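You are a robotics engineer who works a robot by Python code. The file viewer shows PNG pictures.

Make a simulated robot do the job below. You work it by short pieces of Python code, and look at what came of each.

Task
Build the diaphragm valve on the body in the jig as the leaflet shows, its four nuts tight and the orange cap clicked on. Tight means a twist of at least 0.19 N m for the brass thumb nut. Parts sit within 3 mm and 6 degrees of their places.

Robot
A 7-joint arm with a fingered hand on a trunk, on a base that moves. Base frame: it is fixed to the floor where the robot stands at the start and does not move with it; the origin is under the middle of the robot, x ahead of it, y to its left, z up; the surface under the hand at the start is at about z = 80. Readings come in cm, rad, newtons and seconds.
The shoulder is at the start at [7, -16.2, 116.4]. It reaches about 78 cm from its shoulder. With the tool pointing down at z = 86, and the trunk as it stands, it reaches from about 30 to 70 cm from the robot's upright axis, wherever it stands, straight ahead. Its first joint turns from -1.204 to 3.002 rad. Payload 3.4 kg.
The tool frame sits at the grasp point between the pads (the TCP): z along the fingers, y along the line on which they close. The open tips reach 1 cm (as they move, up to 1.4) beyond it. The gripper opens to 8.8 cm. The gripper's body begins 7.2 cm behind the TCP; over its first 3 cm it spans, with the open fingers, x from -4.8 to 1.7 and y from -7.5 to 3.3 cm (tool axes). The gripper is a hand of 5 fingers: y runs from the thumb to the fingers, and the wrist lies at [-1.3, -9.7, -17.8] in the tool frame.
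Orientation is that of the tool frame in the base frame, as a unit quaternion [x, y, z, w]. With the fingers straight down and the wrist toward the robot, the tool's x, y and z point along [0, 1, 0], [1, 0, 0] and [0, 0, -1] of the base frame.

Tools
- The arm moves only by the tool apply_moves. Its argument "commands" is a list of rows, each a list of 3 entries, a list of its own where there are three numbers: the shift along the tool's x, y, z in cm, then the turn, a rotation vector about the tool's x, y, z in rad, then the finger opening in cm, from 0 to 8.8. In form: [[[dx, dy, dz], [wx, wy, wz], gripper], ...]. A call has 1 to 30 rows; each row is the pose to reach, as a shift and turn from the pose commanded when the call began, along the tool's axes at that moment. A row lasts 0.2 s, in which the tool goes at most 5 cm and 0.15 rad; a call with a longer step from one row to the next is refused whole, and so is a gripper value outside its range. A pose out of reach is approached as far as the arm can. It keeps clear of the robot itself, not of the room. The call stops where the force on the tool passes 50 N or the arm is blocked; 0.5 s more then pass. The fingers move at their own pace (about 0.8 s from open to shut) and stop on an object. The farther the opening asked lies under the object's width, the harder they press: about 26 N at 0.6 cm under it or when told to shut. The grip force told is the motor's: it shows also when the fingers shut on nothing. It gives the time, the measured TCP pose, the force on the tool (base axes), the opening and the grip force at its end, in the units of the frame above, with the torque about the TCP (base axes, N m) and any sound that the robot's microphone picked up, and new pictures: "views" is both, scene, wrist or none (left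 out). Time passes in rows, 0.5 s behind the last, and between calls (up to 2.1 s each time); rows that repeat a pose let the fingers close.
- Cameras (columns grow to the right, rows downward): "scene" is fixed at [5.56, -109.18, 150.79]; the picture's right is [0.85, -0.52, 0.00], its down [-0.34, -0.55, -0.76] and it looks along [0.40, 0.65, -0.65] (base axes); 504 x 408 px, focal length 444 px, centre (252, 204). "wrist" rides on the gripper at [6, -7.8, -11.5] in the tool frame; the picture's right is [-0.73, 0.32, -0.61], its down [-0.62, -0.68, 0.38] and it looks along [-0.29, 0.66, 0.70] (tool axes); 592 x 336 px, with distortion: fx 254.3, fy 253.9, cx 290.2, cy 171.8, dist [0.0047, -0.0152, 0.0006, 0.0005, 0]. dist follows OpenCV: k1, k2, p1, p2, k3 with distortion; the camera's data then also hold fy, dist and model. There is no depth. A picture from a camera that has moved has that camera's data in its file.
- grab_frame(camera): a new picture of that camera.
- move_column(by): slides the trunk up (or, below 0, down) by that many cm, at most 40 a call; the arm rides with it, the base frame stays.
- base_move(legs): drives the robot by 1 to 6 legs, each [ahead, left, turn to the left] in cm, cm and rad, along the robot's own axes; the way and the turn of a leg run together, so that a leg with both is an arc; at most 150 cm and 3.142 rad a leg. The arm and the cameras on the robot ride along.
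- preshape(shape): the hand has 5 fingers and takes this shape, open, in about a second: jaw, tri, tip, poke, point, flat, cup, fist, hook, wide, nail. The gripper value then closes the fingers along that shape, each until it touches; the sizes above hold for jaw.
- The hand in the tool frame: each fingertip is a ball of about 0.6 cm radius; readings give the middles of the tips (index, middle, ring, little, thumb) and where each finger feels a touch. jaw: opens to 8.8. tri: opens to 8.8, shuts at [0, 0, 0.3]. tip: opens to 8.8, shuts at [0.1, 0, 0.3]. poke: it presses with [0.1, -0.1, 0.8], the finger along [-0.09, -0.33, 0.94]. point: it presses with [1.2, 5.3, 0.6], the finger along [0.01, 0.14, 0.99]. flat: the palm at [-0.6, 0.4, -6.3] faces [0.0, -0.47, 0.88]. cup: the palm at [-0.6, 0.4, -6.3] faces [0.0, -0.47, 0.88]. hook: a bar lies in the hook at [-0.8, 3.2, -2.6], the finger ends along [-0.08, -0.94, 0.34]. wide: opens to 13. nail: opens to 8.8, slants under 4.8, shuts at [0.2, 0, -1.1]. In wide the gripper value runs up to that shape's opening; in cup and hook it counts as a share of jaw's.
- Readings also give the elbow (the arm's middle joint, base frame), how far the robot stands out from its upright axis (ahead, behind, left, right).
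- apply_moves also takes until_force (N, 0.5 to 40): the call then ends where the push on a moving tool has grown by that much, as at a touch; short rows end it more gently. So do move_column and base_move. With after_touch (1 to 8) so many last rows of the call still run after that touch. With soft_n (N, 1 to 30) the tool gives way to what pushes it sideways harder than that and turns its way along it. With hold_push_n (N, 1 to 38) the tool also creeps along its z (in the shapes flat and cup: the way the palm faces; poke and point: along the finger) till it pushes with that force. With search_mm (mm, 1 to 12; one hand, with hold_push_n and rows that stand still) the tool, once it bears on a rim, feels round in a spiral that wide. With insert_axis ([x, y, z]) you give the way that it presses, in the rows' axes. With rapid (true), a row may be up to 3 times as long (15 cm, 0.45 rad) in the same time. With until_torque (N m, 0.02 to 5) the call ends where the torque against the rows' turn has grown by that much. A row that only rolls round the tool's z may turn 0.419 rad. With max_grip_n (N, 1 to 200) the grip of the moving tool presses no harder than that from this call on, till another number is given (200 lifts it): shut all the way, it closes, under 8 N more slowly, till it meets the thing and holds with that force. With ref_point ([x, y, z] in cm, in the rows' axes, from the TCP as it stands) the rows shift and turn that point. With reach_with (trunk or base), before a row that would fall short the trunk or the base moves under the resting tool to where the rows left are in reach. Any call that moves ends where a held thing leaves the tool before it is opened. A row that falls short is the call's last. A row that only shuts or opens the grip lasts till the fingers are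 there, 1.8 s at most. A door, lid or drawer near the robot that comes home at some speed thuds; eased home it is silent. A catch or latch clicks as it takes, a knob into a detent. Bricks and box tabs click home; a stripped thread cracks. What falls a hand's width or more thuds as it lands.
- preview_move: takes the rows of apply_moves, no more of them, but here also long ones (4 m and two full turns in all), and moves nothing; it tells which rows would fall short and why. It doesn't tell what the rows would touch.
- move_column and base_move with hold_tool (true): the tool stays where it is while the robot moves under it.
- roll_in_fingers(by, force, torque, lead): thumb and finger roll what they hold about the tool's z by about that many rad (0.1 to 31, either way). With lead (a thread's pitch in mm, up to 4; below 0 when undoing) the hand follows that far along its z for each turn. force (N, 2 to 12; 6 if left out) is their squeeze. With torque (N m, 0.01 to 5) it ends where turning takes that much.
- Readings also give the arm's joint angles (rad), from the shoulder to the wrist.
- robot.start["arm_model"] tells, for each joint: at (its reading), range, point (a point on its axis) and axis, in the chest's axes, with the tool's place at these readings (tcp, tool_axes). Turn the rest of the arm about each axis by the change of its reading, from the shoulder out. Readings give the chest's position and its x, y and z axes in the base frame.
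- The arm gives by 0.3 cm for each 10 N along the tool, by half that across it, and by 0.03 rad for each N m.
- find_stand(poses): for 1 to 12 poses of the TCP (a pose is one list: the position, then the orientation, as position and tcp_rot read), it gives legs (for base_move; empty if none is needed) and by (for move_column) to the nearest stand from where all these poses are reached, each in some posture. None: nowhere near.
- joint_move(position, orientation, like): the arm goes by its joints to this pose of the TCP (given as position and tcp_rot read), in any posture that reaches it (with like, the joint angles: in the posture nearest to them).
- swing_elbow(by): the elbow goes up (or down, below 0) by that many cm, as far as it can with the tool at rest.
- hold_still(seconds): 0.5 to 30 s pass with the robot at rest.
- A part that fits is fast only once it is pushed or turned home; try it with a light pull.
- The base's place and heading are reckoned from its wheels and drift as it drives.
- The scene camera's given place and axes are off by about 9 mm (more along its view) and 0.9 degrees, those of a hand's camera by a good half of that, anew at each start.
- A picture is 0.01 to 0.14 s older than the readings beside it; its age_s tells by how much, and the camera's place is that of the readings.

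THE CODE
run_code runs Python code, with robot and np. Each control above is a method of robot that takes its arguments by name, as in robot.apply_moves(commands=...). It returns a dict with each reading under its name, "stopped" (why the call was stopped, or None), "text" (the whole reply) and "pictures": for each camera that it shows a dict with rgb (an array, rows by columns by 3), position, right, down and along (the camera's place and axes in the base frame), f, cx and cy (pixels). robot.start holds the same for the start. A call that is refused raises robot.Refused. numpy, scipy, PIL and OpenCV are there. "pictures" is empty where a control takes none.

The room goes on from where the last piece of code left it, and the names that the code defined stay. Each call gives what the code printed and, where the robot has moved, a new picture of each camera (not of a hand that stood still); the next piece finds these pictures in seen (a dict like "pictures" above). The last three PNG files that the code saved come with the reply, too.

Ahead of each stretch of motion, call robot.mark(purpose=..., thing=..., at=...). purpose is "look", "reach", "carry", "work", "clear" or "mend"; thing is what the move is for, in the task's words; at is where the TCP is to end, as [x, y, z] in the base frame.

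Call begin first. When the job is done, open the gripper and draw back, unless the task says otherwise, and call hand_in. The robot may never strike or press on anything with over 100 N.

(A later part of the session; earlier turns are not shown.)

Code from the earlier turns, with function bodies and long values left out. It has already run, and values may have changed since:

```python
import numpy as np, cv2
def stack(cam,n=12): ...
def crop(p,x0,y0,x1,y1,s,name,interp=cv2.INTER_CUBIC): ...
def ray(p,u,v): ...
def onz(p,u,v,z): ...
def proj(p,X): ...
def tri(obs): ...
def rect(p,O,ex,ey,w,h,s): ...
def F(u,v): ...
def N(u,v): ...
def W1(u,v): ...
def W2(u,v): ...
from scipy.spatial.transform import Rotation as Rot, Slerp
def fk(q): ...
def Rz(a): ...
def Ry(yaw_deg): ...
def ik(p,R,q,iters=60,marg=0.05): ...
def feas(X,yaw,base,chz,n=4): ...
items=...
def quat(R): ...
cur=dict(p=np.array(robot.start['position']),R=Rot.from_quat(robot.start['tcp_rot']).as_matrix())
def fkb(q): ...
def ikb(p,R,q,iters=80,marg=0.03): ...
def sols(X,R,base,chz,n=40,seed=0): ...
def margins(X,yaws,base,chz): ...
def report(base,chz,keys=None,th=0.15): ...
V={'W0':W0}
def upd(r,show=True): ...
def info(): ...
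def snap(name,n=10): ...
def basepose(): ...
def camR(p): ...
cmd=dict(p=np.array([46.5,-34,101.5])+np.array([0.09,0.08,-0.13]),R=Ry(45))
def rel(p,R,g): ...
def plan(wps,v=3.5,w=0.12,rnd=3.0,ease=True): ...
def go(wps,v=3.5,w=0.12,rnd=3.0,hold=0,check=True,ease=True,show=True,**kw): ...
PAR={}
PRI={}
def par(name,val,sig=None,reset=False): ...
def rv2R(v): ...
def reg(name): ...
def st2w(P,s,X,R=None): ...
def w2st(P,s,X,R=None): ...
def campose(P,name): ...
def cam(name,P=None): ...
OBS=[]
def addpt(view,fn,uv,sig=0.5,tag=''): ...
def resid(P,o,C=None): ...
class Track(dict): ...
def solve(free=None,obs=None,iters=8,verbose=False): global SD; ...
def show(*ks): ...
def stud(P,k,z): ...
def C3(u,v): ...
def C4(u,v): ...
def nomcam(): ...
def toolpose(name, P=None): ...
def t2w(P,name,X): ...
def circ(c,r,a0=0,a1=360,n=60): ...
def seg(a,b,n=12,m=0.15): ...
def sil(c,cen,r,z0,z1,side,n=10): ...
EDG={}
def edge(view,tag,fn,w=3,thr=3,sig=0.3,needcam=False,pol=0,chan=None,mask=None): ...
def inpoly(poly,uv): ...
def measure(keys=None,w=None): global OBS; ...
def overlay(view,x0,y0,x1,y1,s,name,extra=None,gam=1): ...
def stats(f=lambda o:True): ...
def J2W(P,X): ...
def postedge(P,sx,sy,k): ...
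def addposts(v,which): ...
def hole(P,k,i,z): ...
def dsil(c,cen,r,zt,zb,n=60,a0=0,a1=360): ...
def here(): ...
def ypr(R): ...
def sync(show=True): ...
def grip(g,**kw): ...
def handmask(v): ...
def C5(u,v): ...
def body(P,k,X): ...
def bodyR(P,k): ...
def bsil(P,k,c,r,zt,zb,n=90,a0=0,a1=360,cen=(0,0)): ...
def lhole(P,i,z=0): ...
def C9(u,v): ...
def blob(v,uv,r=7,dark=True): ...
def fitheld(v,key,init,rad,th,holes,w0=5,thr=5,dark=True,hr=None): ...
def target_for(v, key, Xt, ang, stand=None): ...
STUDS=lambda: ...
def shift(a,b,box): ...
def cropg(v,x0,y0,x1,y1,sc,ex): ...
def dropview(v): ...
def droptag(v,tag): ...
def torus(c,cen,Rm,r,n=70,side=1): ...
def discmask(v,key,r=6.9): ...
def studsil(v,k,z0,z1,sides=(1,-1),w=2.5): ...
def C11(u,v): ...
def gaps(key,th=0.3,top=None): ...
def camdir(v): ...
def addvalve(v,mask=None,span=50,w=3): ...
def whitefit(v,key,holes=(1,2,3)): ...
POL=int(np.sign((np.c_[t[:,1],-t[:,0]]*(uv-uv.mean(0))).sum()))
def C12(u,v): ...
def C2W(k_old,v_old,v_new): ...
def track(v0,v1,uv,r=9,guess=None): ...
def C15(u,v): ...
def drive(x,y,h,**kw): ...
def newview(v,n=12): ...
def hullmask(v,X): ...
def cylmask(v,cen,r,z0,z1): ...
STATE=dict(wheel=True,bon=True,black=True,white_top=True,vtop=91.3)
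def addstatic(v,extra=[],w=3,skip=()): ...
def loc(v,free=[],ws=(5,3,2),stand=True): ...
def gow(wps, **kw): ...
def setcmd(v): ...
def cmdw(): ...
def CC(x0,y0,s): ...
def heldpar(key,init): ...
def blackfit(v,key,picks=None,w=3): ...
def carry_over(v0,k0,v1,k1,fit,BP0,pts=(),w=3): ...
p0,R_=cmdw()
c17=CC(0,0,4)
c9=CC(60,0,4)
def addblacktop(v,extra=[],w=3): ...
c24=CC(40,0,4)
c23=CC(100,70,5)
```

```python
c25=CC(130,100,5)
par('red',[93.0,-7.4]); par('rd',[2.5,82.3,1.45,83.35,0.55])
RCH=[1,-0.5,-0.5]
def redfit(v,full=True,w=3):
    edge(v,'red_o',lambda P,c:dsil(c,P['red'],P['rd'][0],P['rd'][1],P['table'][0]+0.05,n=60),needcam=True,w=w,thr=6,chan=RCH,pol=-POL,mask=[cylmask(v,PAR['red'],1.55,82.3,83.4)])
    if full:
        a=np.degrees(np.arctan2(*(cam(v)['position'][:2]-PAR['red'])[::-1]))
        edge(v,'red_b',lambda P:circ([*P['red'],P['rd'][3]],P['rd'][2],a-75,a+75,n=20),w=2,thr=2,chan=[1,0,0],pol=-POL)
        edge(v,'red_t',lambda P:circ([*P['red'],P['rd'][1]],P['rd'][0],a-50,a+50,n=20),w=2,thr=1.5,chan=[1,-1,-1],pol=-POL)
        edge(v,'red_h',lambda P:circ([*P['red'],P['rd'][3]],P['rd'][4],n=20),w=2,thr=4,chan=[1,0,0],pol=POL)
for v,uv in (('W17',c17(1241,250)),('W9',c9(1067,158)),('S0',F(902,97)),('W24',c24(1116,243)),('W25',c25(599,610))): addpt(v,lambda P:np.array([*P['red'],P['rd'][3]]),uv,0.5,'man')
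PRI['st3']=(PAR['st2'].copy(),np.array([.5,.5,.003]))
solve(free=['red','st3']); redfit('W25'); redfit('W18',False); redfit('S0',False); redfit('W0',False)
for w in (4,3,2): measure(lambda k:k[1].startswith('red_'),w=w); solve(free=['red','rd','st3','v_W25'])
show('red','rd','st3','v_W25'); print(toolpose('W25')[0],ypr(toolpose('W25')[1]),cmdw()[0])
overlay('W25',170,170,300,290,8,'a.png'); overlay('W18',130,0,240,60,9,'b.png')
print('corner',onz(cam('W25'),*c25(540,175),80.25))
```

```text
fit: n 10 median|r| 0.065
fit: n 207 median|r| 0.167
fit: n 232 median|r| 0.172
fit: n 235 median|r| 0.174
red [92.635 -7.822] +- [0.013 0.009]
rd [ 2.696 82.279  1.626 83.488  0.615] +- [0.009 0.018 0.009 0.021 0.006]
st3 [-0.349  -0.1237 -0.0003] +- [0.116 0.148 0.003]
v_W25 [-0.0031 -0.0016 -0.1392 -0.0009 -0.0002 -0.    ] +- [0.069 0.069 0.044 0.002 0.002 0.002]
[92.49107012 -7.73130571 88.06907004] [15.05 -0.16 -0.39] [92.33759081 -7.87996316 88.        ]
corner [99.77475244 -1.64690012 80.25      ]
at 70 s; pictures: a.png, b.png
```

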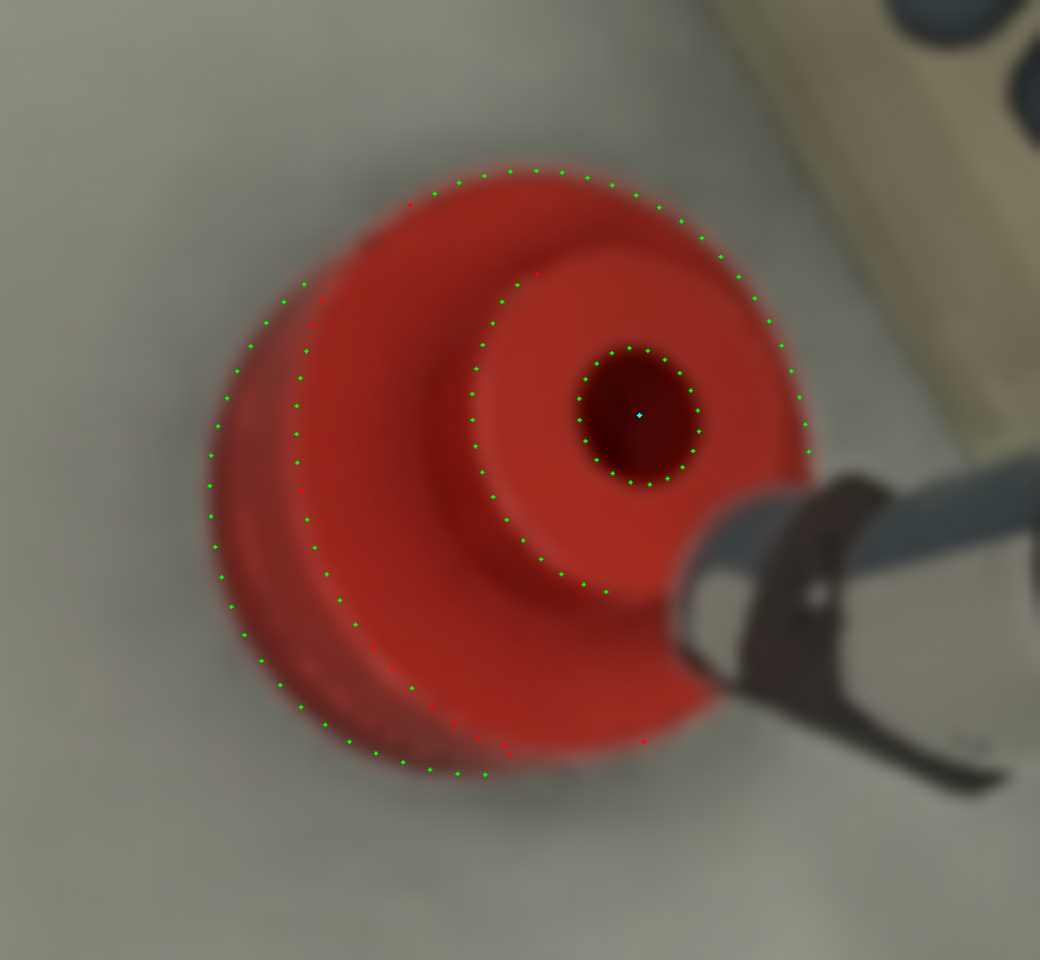

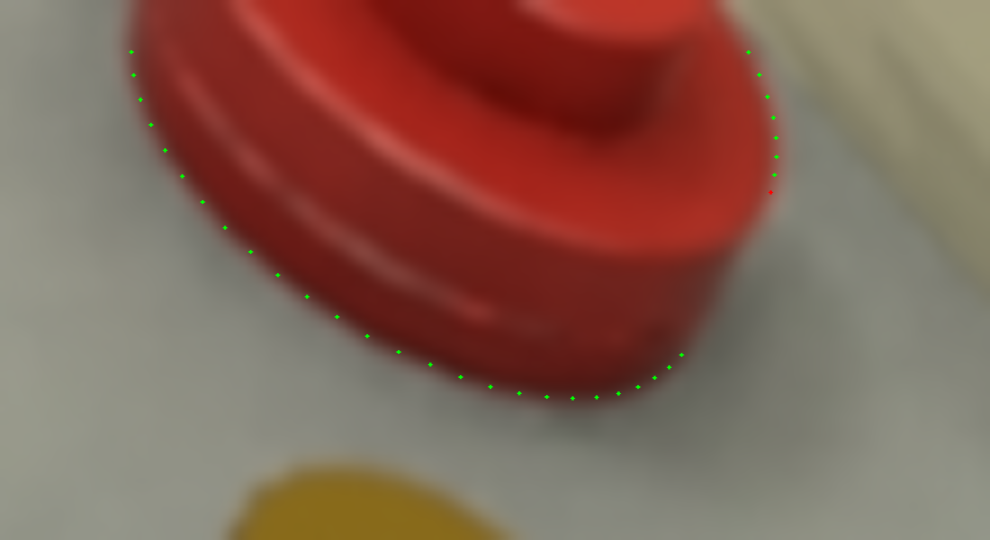

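```python
def setcmd(v,gain=0.5):
    p,R=w2st(PAR,cur['stand'],*toolpose(v)); cmd['p']=p
    cmd['R']=rv2R(gain*Rot.from_matrix(R@cmd['R'].T).as_rotvec())@cmd['R']
setcmd('W25'); X=np.array([*PAR['red'],83.3])
r=gow([(X+[0,0,2.2],Ry(15),4.6),(X,Ry(15),4.6)],v=[1.5,0.9],rnd=1.5)
newview('W26',6); redfit('W26',False); edge('W26','red_h',EDG[('W25','red_h')]['fn'],w=3,thr=4,chan=[1,0,0],pol=POL); measure(lambda k:k[0]=='W26'); stats(lambda o:o['view']=='W26')
n=sum(len(o['uv']) for o in OBS if o['view']=='W26'); print(n)
if n>20:
    r=grip(0,max_grip_n=14); info()
newview('W27',8); overlay('W27',200,140,360,300,7,'a.png',[circ([*PAR['red'],83.49],0.61,0,359),circ([*PAR['red'],82.28],2.7,0,359)])
```

```text
t 71.5 p [92.9, -7.6, 83.39] ypr [15.11  0.23  0.11] F [0.3, -0.1, 0.0] M [0.01, -0.02, 0.02] g 4.47 0.1 stop None
    joints allow a turn about the tool's z of : [0.873, -0.349]
  W26 red_o 34 med 0.87 mad 0.77
  W26 red_h 20 med -0.07 mad 0.99
54
t 72.8 p [92.87, -7.62, 83.39] ypr [15.11  0.32  0.04] F [-0.8, 0.1, 0.9] M [0.01, 0.0, 0.0] g 2.52 9.3 stop None
    mean force : [0.38, 0.1, 0.03]
    touch : [[0.61, 1.34, 0.33], [-0.59, 1.49, 0.41], None, None, [-0.06, -1.52, 0.34]]
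    joints allow a turn about the tool's z of : [0.873, -0.349]
    shape tri
    fingertips [[0.79, 1.73, 0.37], [-0.69, 1.9, 0.24], [-2.09, -0.56, -4.85], [-3.01, -0.7, -5.29], [0.12, -1.91, 0.25]]
    joint angles [1.138, 0.761, -1.264, 0.88, 0.983, -0.806, 0.593]
    elbow [62.07, -25.49, 107.32]
    robot x, y, heading [17.98, -12.33, 0.597]
    chest position [18.3, -12.27, 116.66]
at 73 s; pictures: scene, wrist, a.png
```

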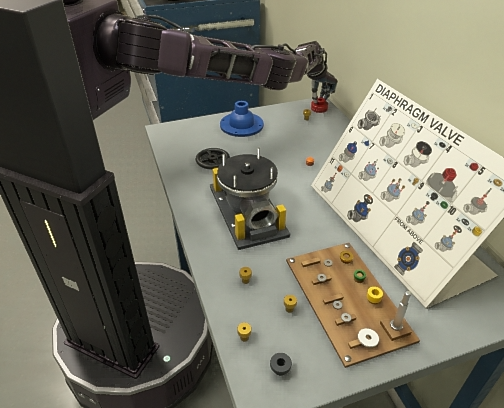

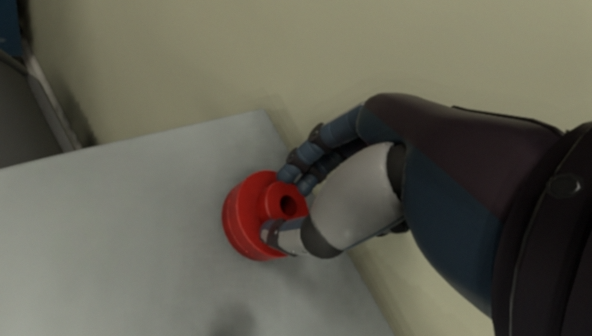

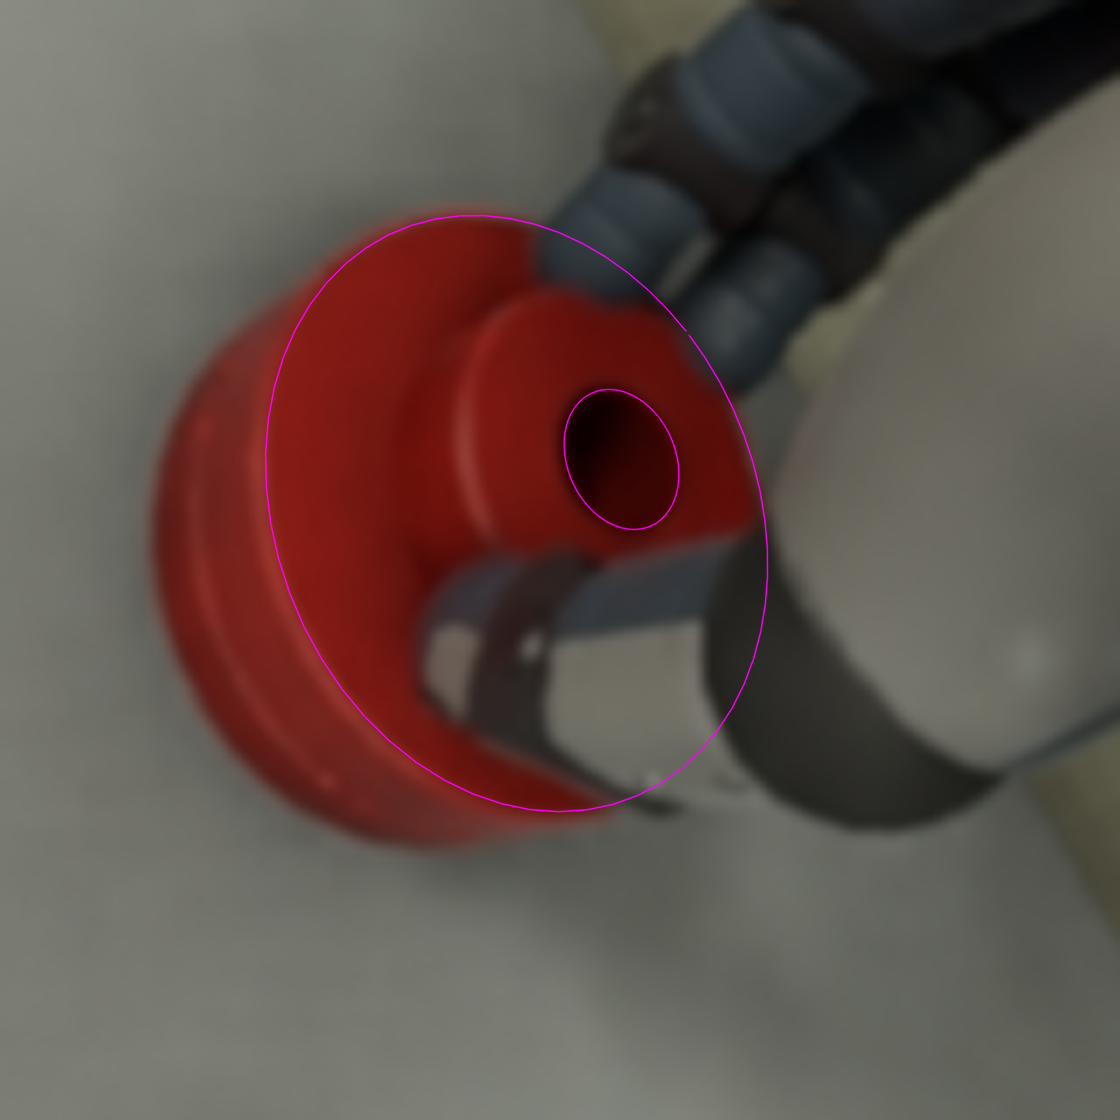

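```python
items.update(brass=(56,-65,81),w1=(52,-63.3,81),w4=(46,-76,81),nut3=(28,-69,82),gland=(29.5,-78,82),valve106=(46.5,-39.55,106),valveHi=(46.5,-39.55,114),disc=(46.5,-81.3,81))
for base,chz in [((8,-20,0),118),((7,-20,0.1),118),((9,-20,-0.1),118),((6,-22,0.1),122),((9,-22,-0.1),122)]: report(base,chz,['valve98','valve106','valveHi','spindle','brass','bonnet','w1','w4','nut3','orange'])
```

```text
(8, -20, 0) 118
    valve98 (np.int64(50), np.int64(110), 7) 0.32
    valve106 (np.int64(40), np.int64(90), 6) 0.26
    valveHi (np.int64(40), np.int64(60), 3) 0.18
    spindle (np.int64(-100), np.int64(0), 11) 0.41
    brass (np.int64(-70), np.int64(50), 13) 0.52
    bonnet (np.int64(-10), np.int64(80), 10) 0.39
    w1 (np.int64(-60), np.int64(70), 14) 0.45
    w4 (np.int64(-90), np.int64(40), 14) 0.43
    nut3 (np.int64(-60), np.int64(40), 11) 0.34
    orange (np.int64(-50), np.int64(70), 13) 0.77
(7, -20, 0.1) 118
    valve98 (np.int64(70), np.int64(100), 4) 0.22
    valve106 (np.int64(70), np.int64(80), 2) 0.18
    valveHi None 0.1
    spindle (np.int64(-100), np.int64(0), 11) 0.38
    brass (np.int64(-70), np.int64(50), 13) 0.47
    bonnet (np.int64(-20), np.int64(90), 12) 0.53
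    w1 (np.int64(-70), np.int64(70), 15) 0.41
    w4 (np.int64(-100), np.int64(30), 14) 0.54
    nut3 (np.int64(-60), np.int64(40), 11) 0.33
    orange (np.int64(-50), np.int64(70), 13) 0.79
(9, -20, -0.1) 118
    valve98 (np.int64(40), np.int64(120), 9) 0.41
    valve106 (np.int64(40), np.int64(100), 7) 0.33
    valveHi (np.int64(20), np.int64(80), 7) 0.26
    spindle (np.int64(-100), np.int64(0), 11) 0.48
    brass (np.int64(-80), np.int64(50), 14) 0.58
    bonnet (np.int64(10), np.int64(70), 7) 0.26
    w1 (np.int64(-60), np.int64(70), 14) 0.51
    w4 (np.int64(-90), np.int64(40), 14) 0.45
    nut3 (np.int64(-60), np.int64(50), 12) 0.36
    orange (np.int64(-50), np.int64(60), 12) 0.76
(6, -22, 0.1) 122
    valve98 (np.int64(40), np.int64(120), 9) 0.32
    valve106 (np.int64(50), np.int64(100), 6) 0.25
    valveHi (np.int64(30), np.int64(80), 6) 0.21
    spindle (np.int64(-110), np.int64(0), 12) 0.45
    brass (np.int64(-90), np.int64(50), 15) 0.58
    bonnet (np.int64(0), np.int64(70), 8) 0.39
    w1 (np.int64(-70), np.int64(70), 15) 0.52
    w4 (np.int64(-110), np.int64(30), 15) 0.54
    nut3 (np.int64(-70), np.int64(60), 14) 0.36
    orange (np.int64(-60), np.int64(50), 12) 0.85
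(9, -22, -0.1) 122
    valve98 (np.int64(40), np.int64(130), 10) 0.43
    valve106 (np.int64(50), np.int64(110), 7) 0.38
    valveHi (np.int64(40), np.int64(100), 7) 0.33
    spindle (np.int64(-100), np.int64(10), 12) 0.54
    brass (np.int64(-90), np.int64(60), 16) 0.67
    bonnet None 0.13
    w1 (np.int64(-60), np.int64(70), 14) 0.59
    w4 (np.int64(-100), np.int64(40), 15) 0.54
    nut3 (np.int64(-70), np.int64(100), 18) 0.37
    orange (np.int64(-50), np.int64(50), 11) 0.69
at 73 s; pictures: none, as the robot has not moved
```

```python
def predrive(X,yaw,tgt):
    # world pose now that becomes (X,yaw) after the base has driven to tgt
    bx,by,bh=cur['r']['robot x, y, heading']; Xs,Rs=w2st(PAR,cur['stand'],X,Ry(yaw)); Q=Rz(bh-tgt[2])
    return st2w(PAR,cur['stand'],Q@(Xs-[tgt[0],tgt[1],0])+[bx,by,0],Q@Rs)
robot.mark(purpose='carry',thing='red compressor',at=[46.5,-39.55,96])
tgt=(8,-20.5,-0.05); Xp,Rp=predrive([46.5,-39.3,100.3],58,tgt); print(Xp,ypr(Rp))
p0,R_=cmdw()
r=gow([(p0+[-0.5,0,4],Ry(16),0),((80,-6,96),Ry(45),0),(Xp,Rp,0)],v=[1.5,3,3.2],w=0.12); info()
r=drive(*tgt); info()
newview('W28'); crop(V['W28'],40,60,380,336,4,'a.png')
```

```text
[ 59.89711825  -3.94111025 100.3       ] [95.07  0.    0.  ]
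t 76.8 p [60.03, -3.79, 100.54] ypr [95.16 -0.46  0.09] F [-0.5, -0.2, -1.9] M [0.02, 0.0, 0.02] g 2.29 14.2 stop None
    touch : [[0.58, 1.36, 0.36], [-0.68, 1.52, 0.31], None, None, [-0.09, -1.54, 0.16]]
    joints allow a turn about the tool's z of : [0.873, -1.745]
    shape tri
    fingertips [[0.74, 1.56, 0.31], [-0.83, 1.85, 0.36], [-2.2, -0.41, -5.43], [-3.11, -0.49, -6.01], [0.07, -1.83, 0.16]]
    joint angles [1.283, 1.267, -1.176, 2.236, 1.656, -1.072, -0.129]
    elbow [58.54, -38.58, 114.4]
    robot x, y, heading [17.98, -12.33, 0.597]
    chest position [18.28, -12.35, 116.87]
t 79.2 p [46.53, -38.85, 100.55] ypr [58.2  -0.22  0.06] F [0.3, -0.3, -1.7] M [-0.01, 0.0, 0.01] g 2.29 14.6 stop None
    touch : [[0.57, 1.21, 0.33], [-0.68, 1.5, 0.35], None, None, [-0.1, -1.56, 0.13]]
   base [8.05, -20.1, -0.056]
    shape tri
    fingertips [[0.74, 1.56, 0.31], [-0.83, 1.85, 0.36], [-2.2, -0.41, -5.43], [-3.11, -0.49, -6.01], [0.07, -1.83, 0.16]]
    joint angles [1.285, 1.267, -1.176, 2.236, 1.658, -1.073, -0.129]
    elbow [24.39, -66.08, 114.45]
    robot x, y, heading [8.05, -20.1, -0.056]
    chest position [7.84, -20.52, 116.78]
at 79 s; pictures: scene, wrist, a.png
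```

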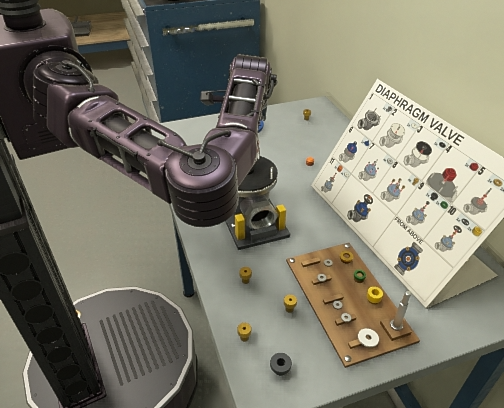

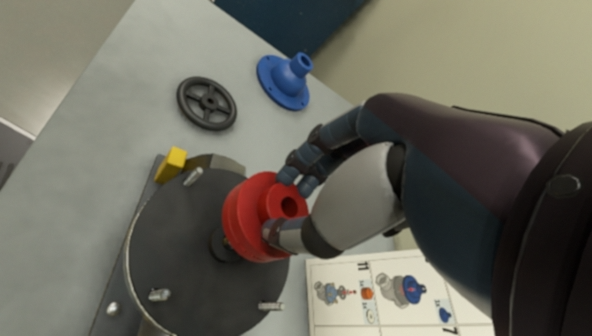

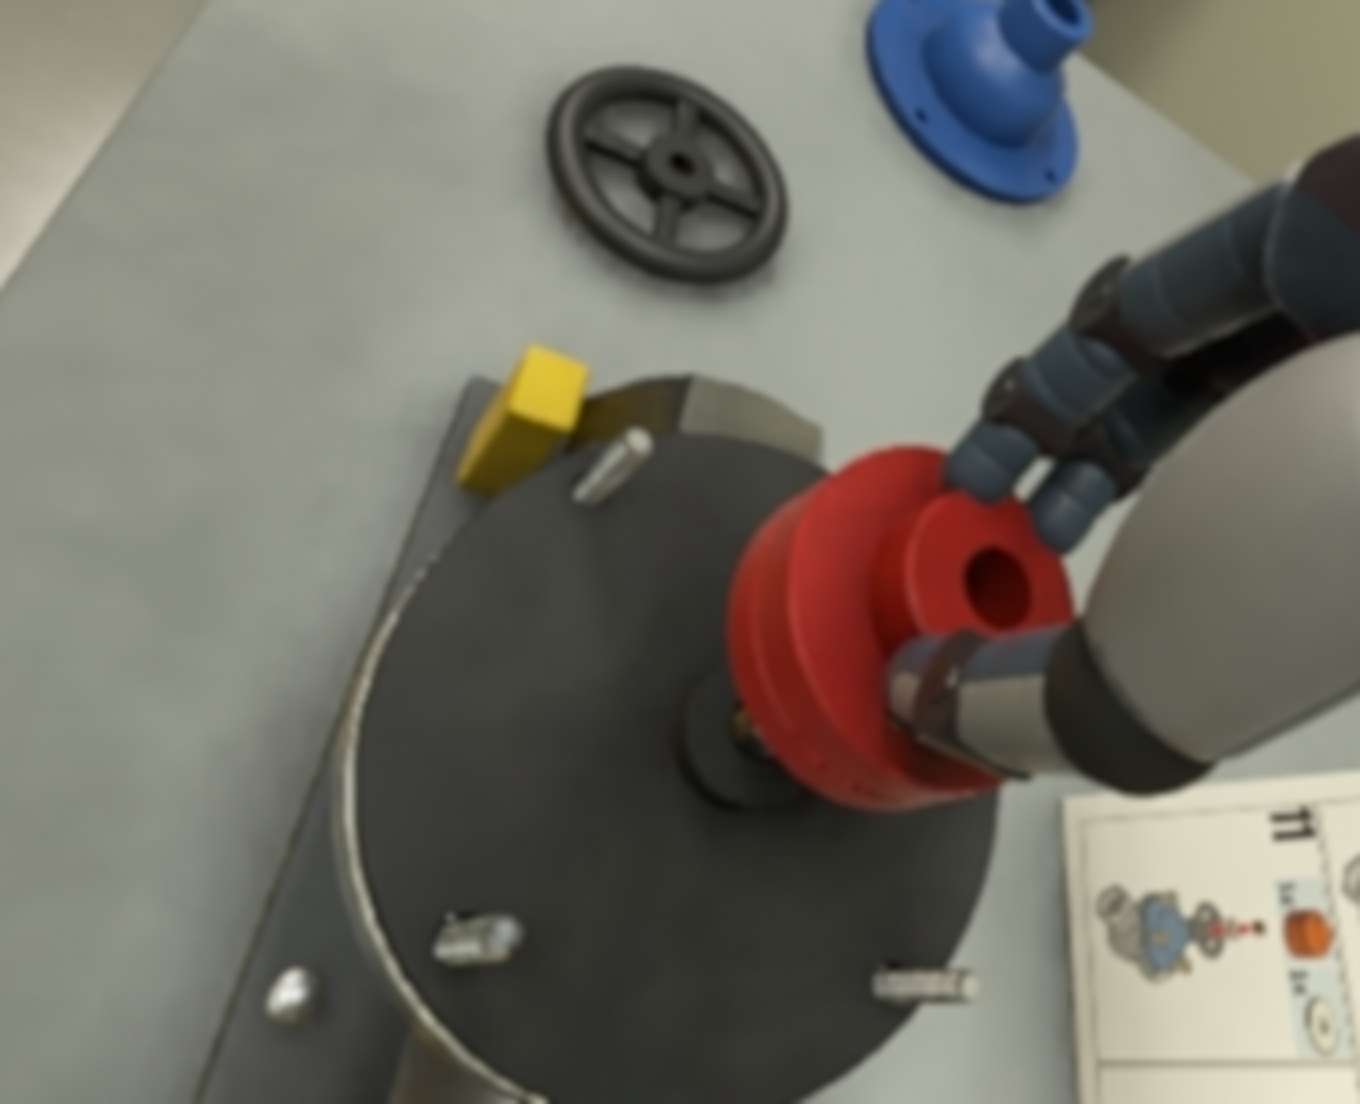

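```python
def redheld(v,key,w=3):
    h1=PAR['rd'][1]-PAR['table'][0]; h2=PAR['rd'][3]-PAR['table'][0]; a=camdir(v)
    edge(v,'held_o',lambda P,c:bsil(P,key,c,P['rd'][0],h1,0.05,n=70),needcam=True,w=w,thr=6,chan=RCH,pol=-POL,mask=[hullmask(v,body(PAR,key,circ([0,0,h2],1.8)))])
    edge(v,'held_h',lambda P:body(P,key,circ([0,0,h2],P['rd'][4],n=20)),w=w,thr=4,chan=[1,0,0],pol=POL)
    edge(v,'held_b',lambda P:body(P,key,circ([0,0,h2],P['rd'][2],a-70,a+10,n=12)),w=2,thr=2,chan=[1,0,0],pol=-POL)
def inhand(v,key): 
    o,R=toolpose(v); return (R.T@(PAR[key][:3]-o)).round(2),np.degrees(PAR[key][3:5]).round(2)
def pinned(key,init,sig=(.3,.3,.1,.05,.05,1e-3)): par(key,init,list(sig),reset=True)
o,R=toolpose('W28'); rm=[hullmask('W28',np.r_[circ(o+[0,0,-3.2],2.9),circ(o+[0,0,-1],2.9)])]
addstatic('W28',rm); addblacktop('W28',rm); c28=CC(40,60,4)
for k,uv in (('D',(505,932)),('A',(640,441)),('C',(969,986))): addpt('W28',(lambda P,k=k:stud(P,k,P['stop'][0])),c28(*uv),0.4,'man')
addpt('W28','screw2',c28(292,994),0.7); addpt('W28','blue_h1',c28(922,116),0.5); addpt('W28','blue_h2',c28(1050,176),0.5)
solve(free=['st4']); loc('W28',ws=(4,2,2))
o,R=toolpose('W28'); pinned('h28',[*(o+R@[0,0,3.1]),0,0,0]); redheld('W28','h28')
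for w in (3,2): measure(lambda k:k[0]=='W28' and k[1].startswith('held'),w=w); solve(free=['h28'])
print(PAR['h28'][:3],inhand('W28','h28'),ypr(R),PAR['pinon'],PAR['kon'])
overlay('W28',40,60,380,336,4,'a.png',STUDS())
```

```text
fit: n 12 median|r| 0.266
fit: n 200 median|r| 0.089
fit: n 200 median|r| 0.084
fit: n 200 median|r| 0.084
v_W28 [ 0.0013  0.001   0.0241  0.0008 -0.0011 -0.    ] +- [0.07  0.07  0.014 0.001 0.    0.002]
st4 [-0.0872  0.0745 -0.0022] +- [0.071 0.074 0.002]
fit: n 52 median|r| 0.143
fit: n 57 median|r| 0.146
[ 46.39600344 -38.95324347  97.49860026] (array([-0.07, -0.2 ,  3.04]), array([0.92, 0.7 ])) [58.1  -0.41  0.07] [ 46.45375849 -39.54763078  94.02472085] [ 46.54517436 -39.55129266  91.93669048]
at 79 s; pictures: a.png
```

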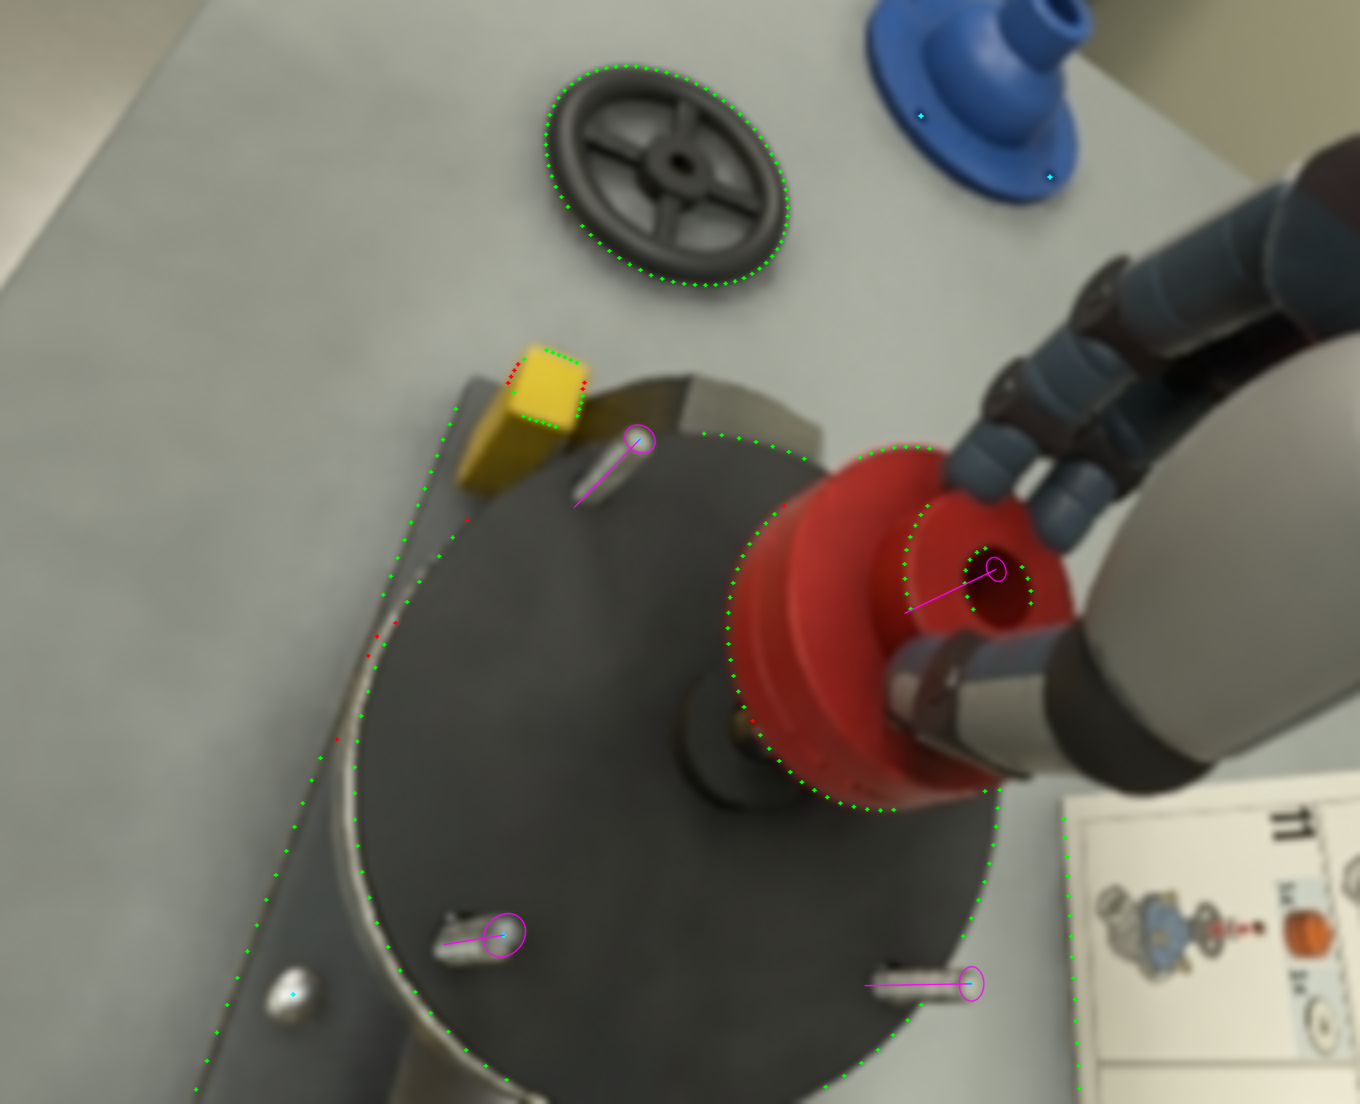

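```python
def tgt_axis(v,key,Xt,level=1.0):
    o,R=toolpose(v); Q=rv2R([-level*PAR[key][3],-level*PAR[key][4],0])
    return w2st(PAR,cur['stand'],np.array(Xt)+Q@(o-PAR[key][:3]),Q@R)
setcmd('W28',1.0)
Xt,Rt=tgt_axis('W28','h28',[46.49,-39.55,94.5],0.7)
r=go([(Xt+[0,0,1],Rt,0),(Xt,Rt,0)],v=[1,0.6],rnd=1.5,hold=1)
newview('W29'); pinned('h29',C2W('h28','W28','W29')); 
o,R=toolpose('W29'); rm=[hullmask('W29',np.r_[circ(o+[0,0,-3.2],2.9),circ(o+[0,0,-1],2.9)])]
addstatic('W29',rm); addblacktop('W29',rm); redheld('W29','h29')
def trackpts(v0,v1,lst,sig=0.4,mincc=0.9):
    for fn,r_ in lst:
        X=PAR[fn] if isinstance(fn,str) else fn(PAR); a=proj(cam(v0),X)[0]; b=proj(cam(v1),X)[0]
        if min(a.min(),b.min())<r_+2 or max(a[1],b[1])>334-r_: continue
        try: uv,cc=track(v0,v1,a,r_,b)
        except Exception as e: continue
        if cc>mincc and np.linalg.norm(uv-b)<5: addpt(v1,fn,uv,sig,'trk')
stop_=lambda k:(lambda P:stud(P,k,P['stop'][0]))
trackpts('W28','W29',[('screw2',8),('blue_h1',4),('blue_h2',3),(stop_('A'),5),(stop_('D'),6),(stop_('C'),4)])
loc('W29',['h29'],ws=(4,2,2),stand=False); print(inhand('W29','h29'),toolpose('W29')[0],cmdw()[0])
overlay('W29',40,60,380,336,4,'a.png',STUDS())
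```

```text
t 80.5 p [46.59, -39.27, 97.53] ypr [58.2   0.13 -0.39] F [0.9, 0.0, -1.0] M [0.0, -0.04, 0.02] g 2.29 14.3 stop None
    touch : [[0.59, 1.21, 0.34], [-0.71, 1.58, 0.27], None, None, [-0.12, -1.44, 0.17]]
    joints allow a turn about the tool's z of : [0.873, -1.92]
fit: n 255 median|r| 0.1
fit: n 250 median|r| 0.103
fit: n 249 median|r| 0.102
v_W29 [-0.0633 -0.0123 -0.0382 -0.0001  0.0015  0.0011] +- [0.01  0.013 0.012 0.001 0.    0.   ]
h29 [ 46.437 -39.515  94.576   0.013   0.001  -0.001] +- [0.011 0.01  0.025 0.004 0.004 0.001]
(array([-0.04, -0.22,  2.94]), array([0.77, 0.03])) [ 46.50483763 -39.29050715  97.51368143] [ 46.50211609 -39.32699624  97.53633447]
at 81 s; pictures: scene, wrist, a.png
```

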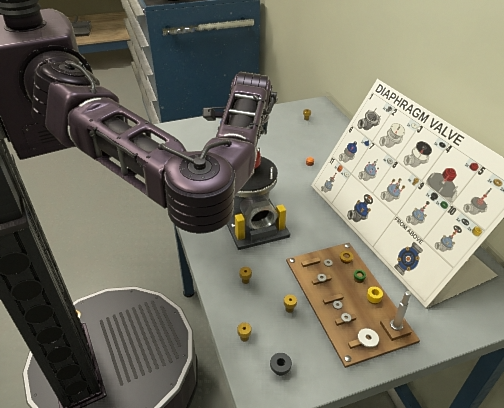

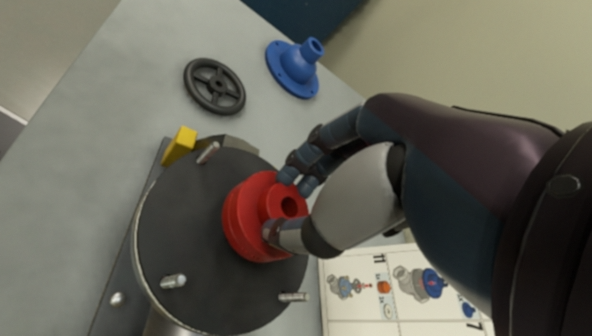

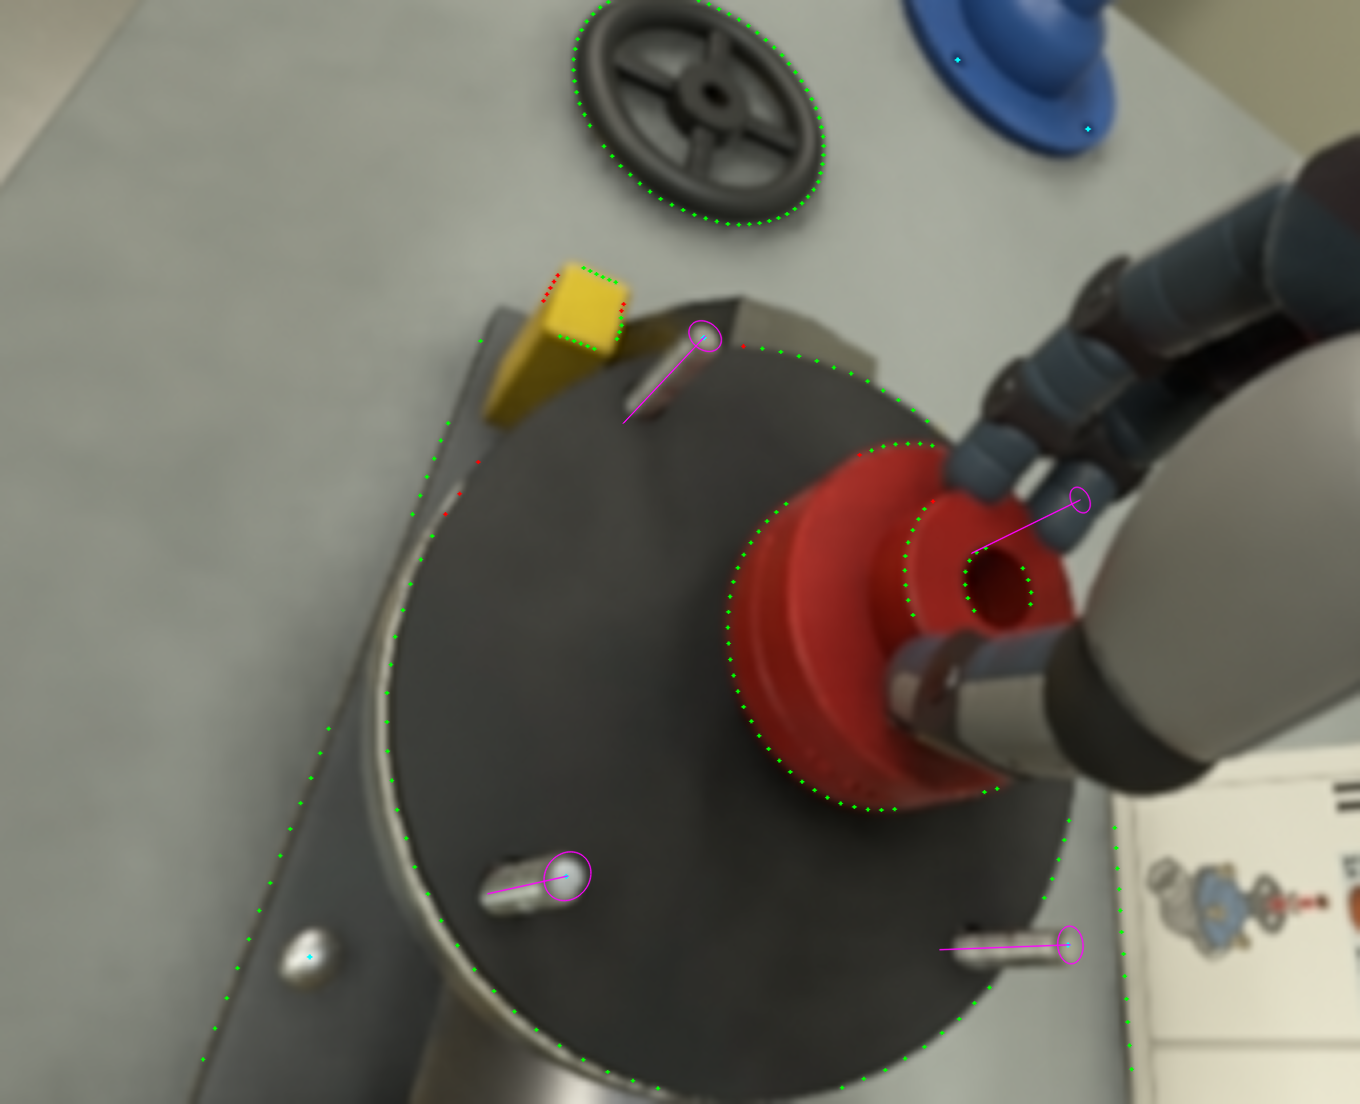

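```python
p0=cmd['p']+[0.04,-0.03,0]
r=go([(p0+[0,0,-0.3],cmd['R'],0),(p0+[0,0,-2.9],cmd['R'],0)],v=[0.25,0.25],rnd=1,until_force=4); info()
newview('W30',8); crop(255*(V['W30']['rgb']/255)**0.8,120,100,380,336,5,'a.png'); print(toolpose('W30')[0])
```

```text
t 82.7 p [46.54, -39.35, 96.3] ypr [58.2   0.09 -0.5 ] F [-0.3, 0.6, -0.7] M [-0.02, 0.01, 0.0] g 2.15 14.0 stop stopped in row 8: the force on the tool changed by as much as was asked; the commanded pose now lies on the row's line, as far along as the tool got
    touch : [[0.44, 1.26, 0.33], [-0.61, 1.55, 0.28], None, None, [-0.14, -1.46, 0.27]]
    joints allow a turn about the tool's z of : [0.873, -2.094]
    stopped in row 8 : the force on the tool changed by as much as was asked; the commanded pose now lies on the row's line, as far along as the tool got
    shape tri
    fingertips [[0.74, 1.56, 0.31], [-0.67, 1.8, 0.28], [-2.2, -0.41, -5.43], [-3.11, -0.49, -6.01], [-0.03, -1.93, 0.34]]
    joint angles [1.18, 1.279, -1.223, 2.227, 1.56, -0.979, -0.171]
    elbow [23.32, -66.19, 113.28]
    robot x, y, heading [8.06, -20.1, -0.056]
    chest position [7.85, -20.51, 116.78]
[ 46.46905005 -39.21942956  96.29129189]
at 83 s; pictures: scene, wrist, a.png
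```

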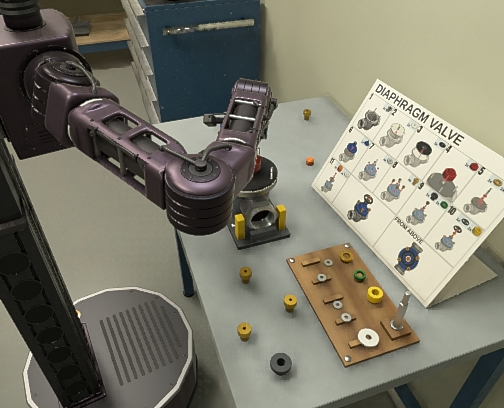

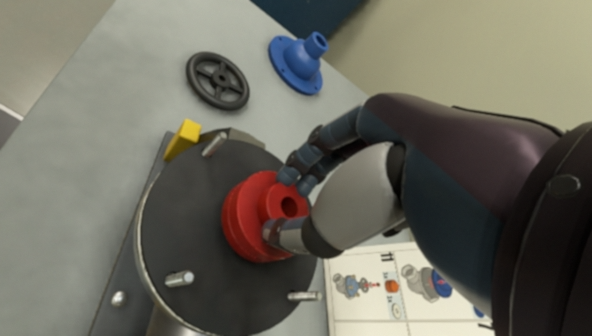

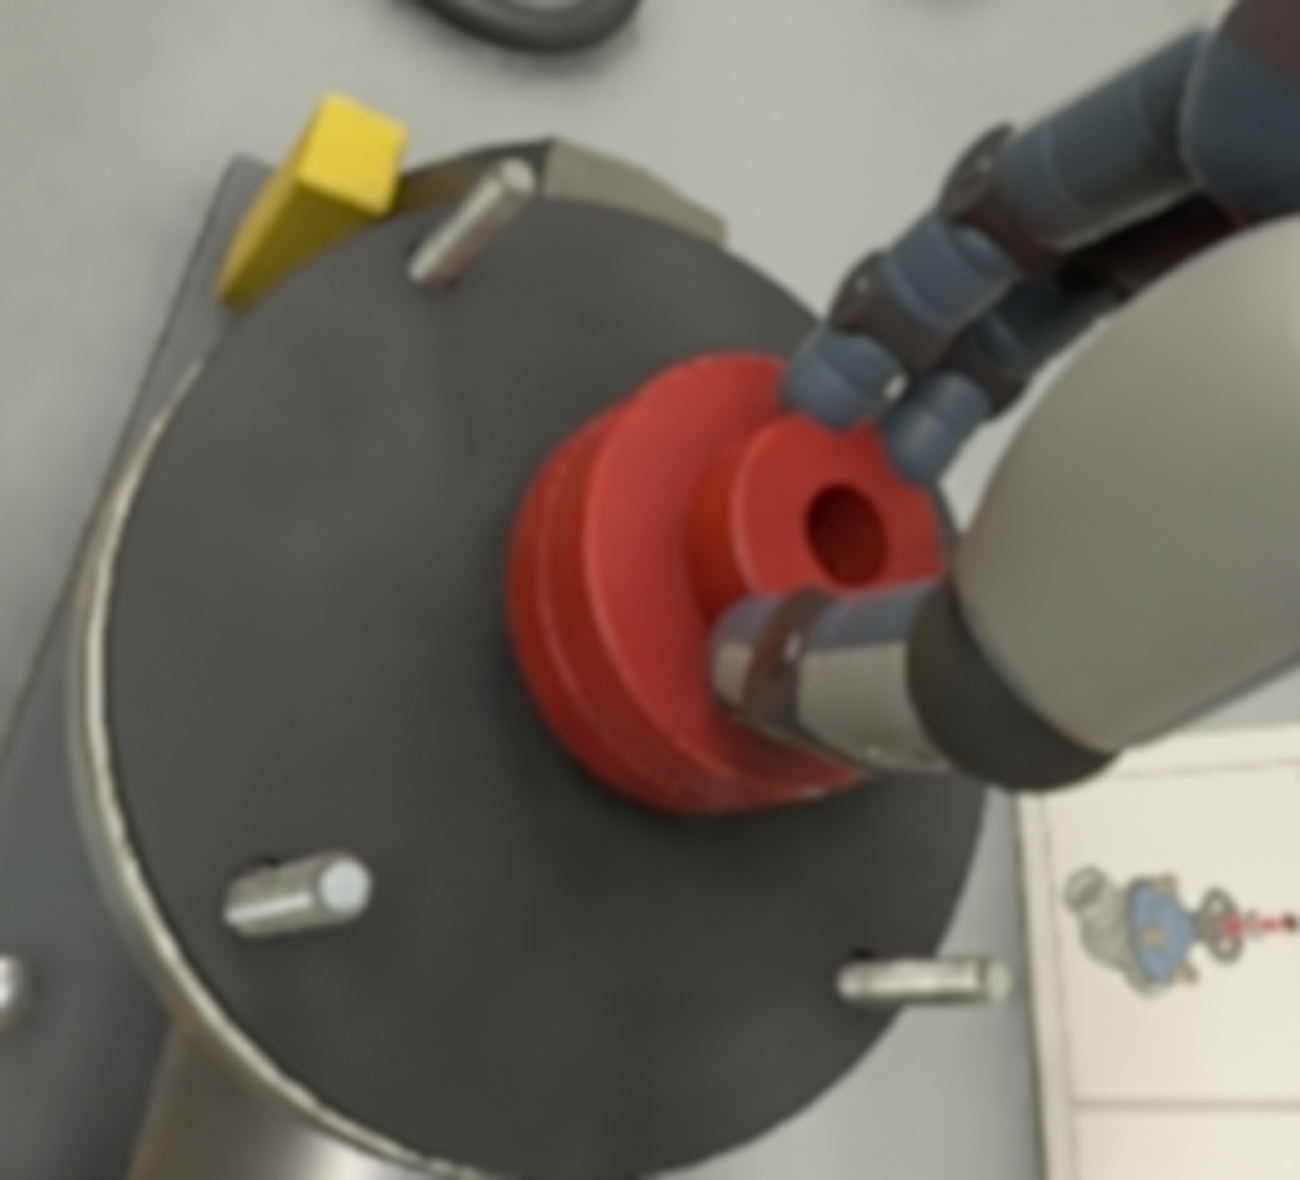

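```python
def relocal(v0,v1,k0,k1,heldfn,rm,pts_=None,tops=addblacktop):
    pinned(k1,C2W(k0,v0,v1)); addstatic(v1,rm); 
    if tops: tops(v1,rm)
    heldfn(v1,k1)
    trackpts(v0,v1,pts_ or [('screw2',8),('blue_h1',4),('blue_h2',3),(stop_('A'),5),(stop_('D'),6),(stop_('C'),4)])
    loc(v1,[k1],ws=(4,2,2),stand=False); print('in hand',inhand(v1,k1),'tool',toolpose(v1)[0].round(2),ypr(toolpose(v1)[1]),'cmd',cmdw()[0].round(2))
o,R=toolpose('W30'); rm=[hullmask('W30',np.r_[circ(o+[0,0,-3.2],2.9),circ(o+[0,0,-1],2.9)])]
relocal('W29','W30','h29','h30',redheld,rm)
overlay('W30',200,150,340,280,8,'a.png',gam=0.6)
s=stack('scene',10); crop(s,220,130,300,210,12,'b.png')
```

```text
fit: n 247 median|r| 0.091
fit: n 252 median|r| 0.094
fit: n 252 median|r| 0.094
v_W30 [ 0.0842 -0.1103  0.0214  0.0001  0.0002  0.0013] +- [0.009 0.012 0.011 0.001 0.    0.   ]
h30 [ 46.455 -39.54   93.351   0.011   0.009  -0.003] +- [0.011 0.009 0.026 0.004 0.004 0.001]
in hand (array([-0.02, -0.23,  2.96]), array([0.63, 0.54])) tool [ 46.55 -39.32  96.31] [58.07  0.11 -0.48] cmd [ 46.45 -39.27  96.3 ]
at 83 s; pictures: a.png, b.png
```

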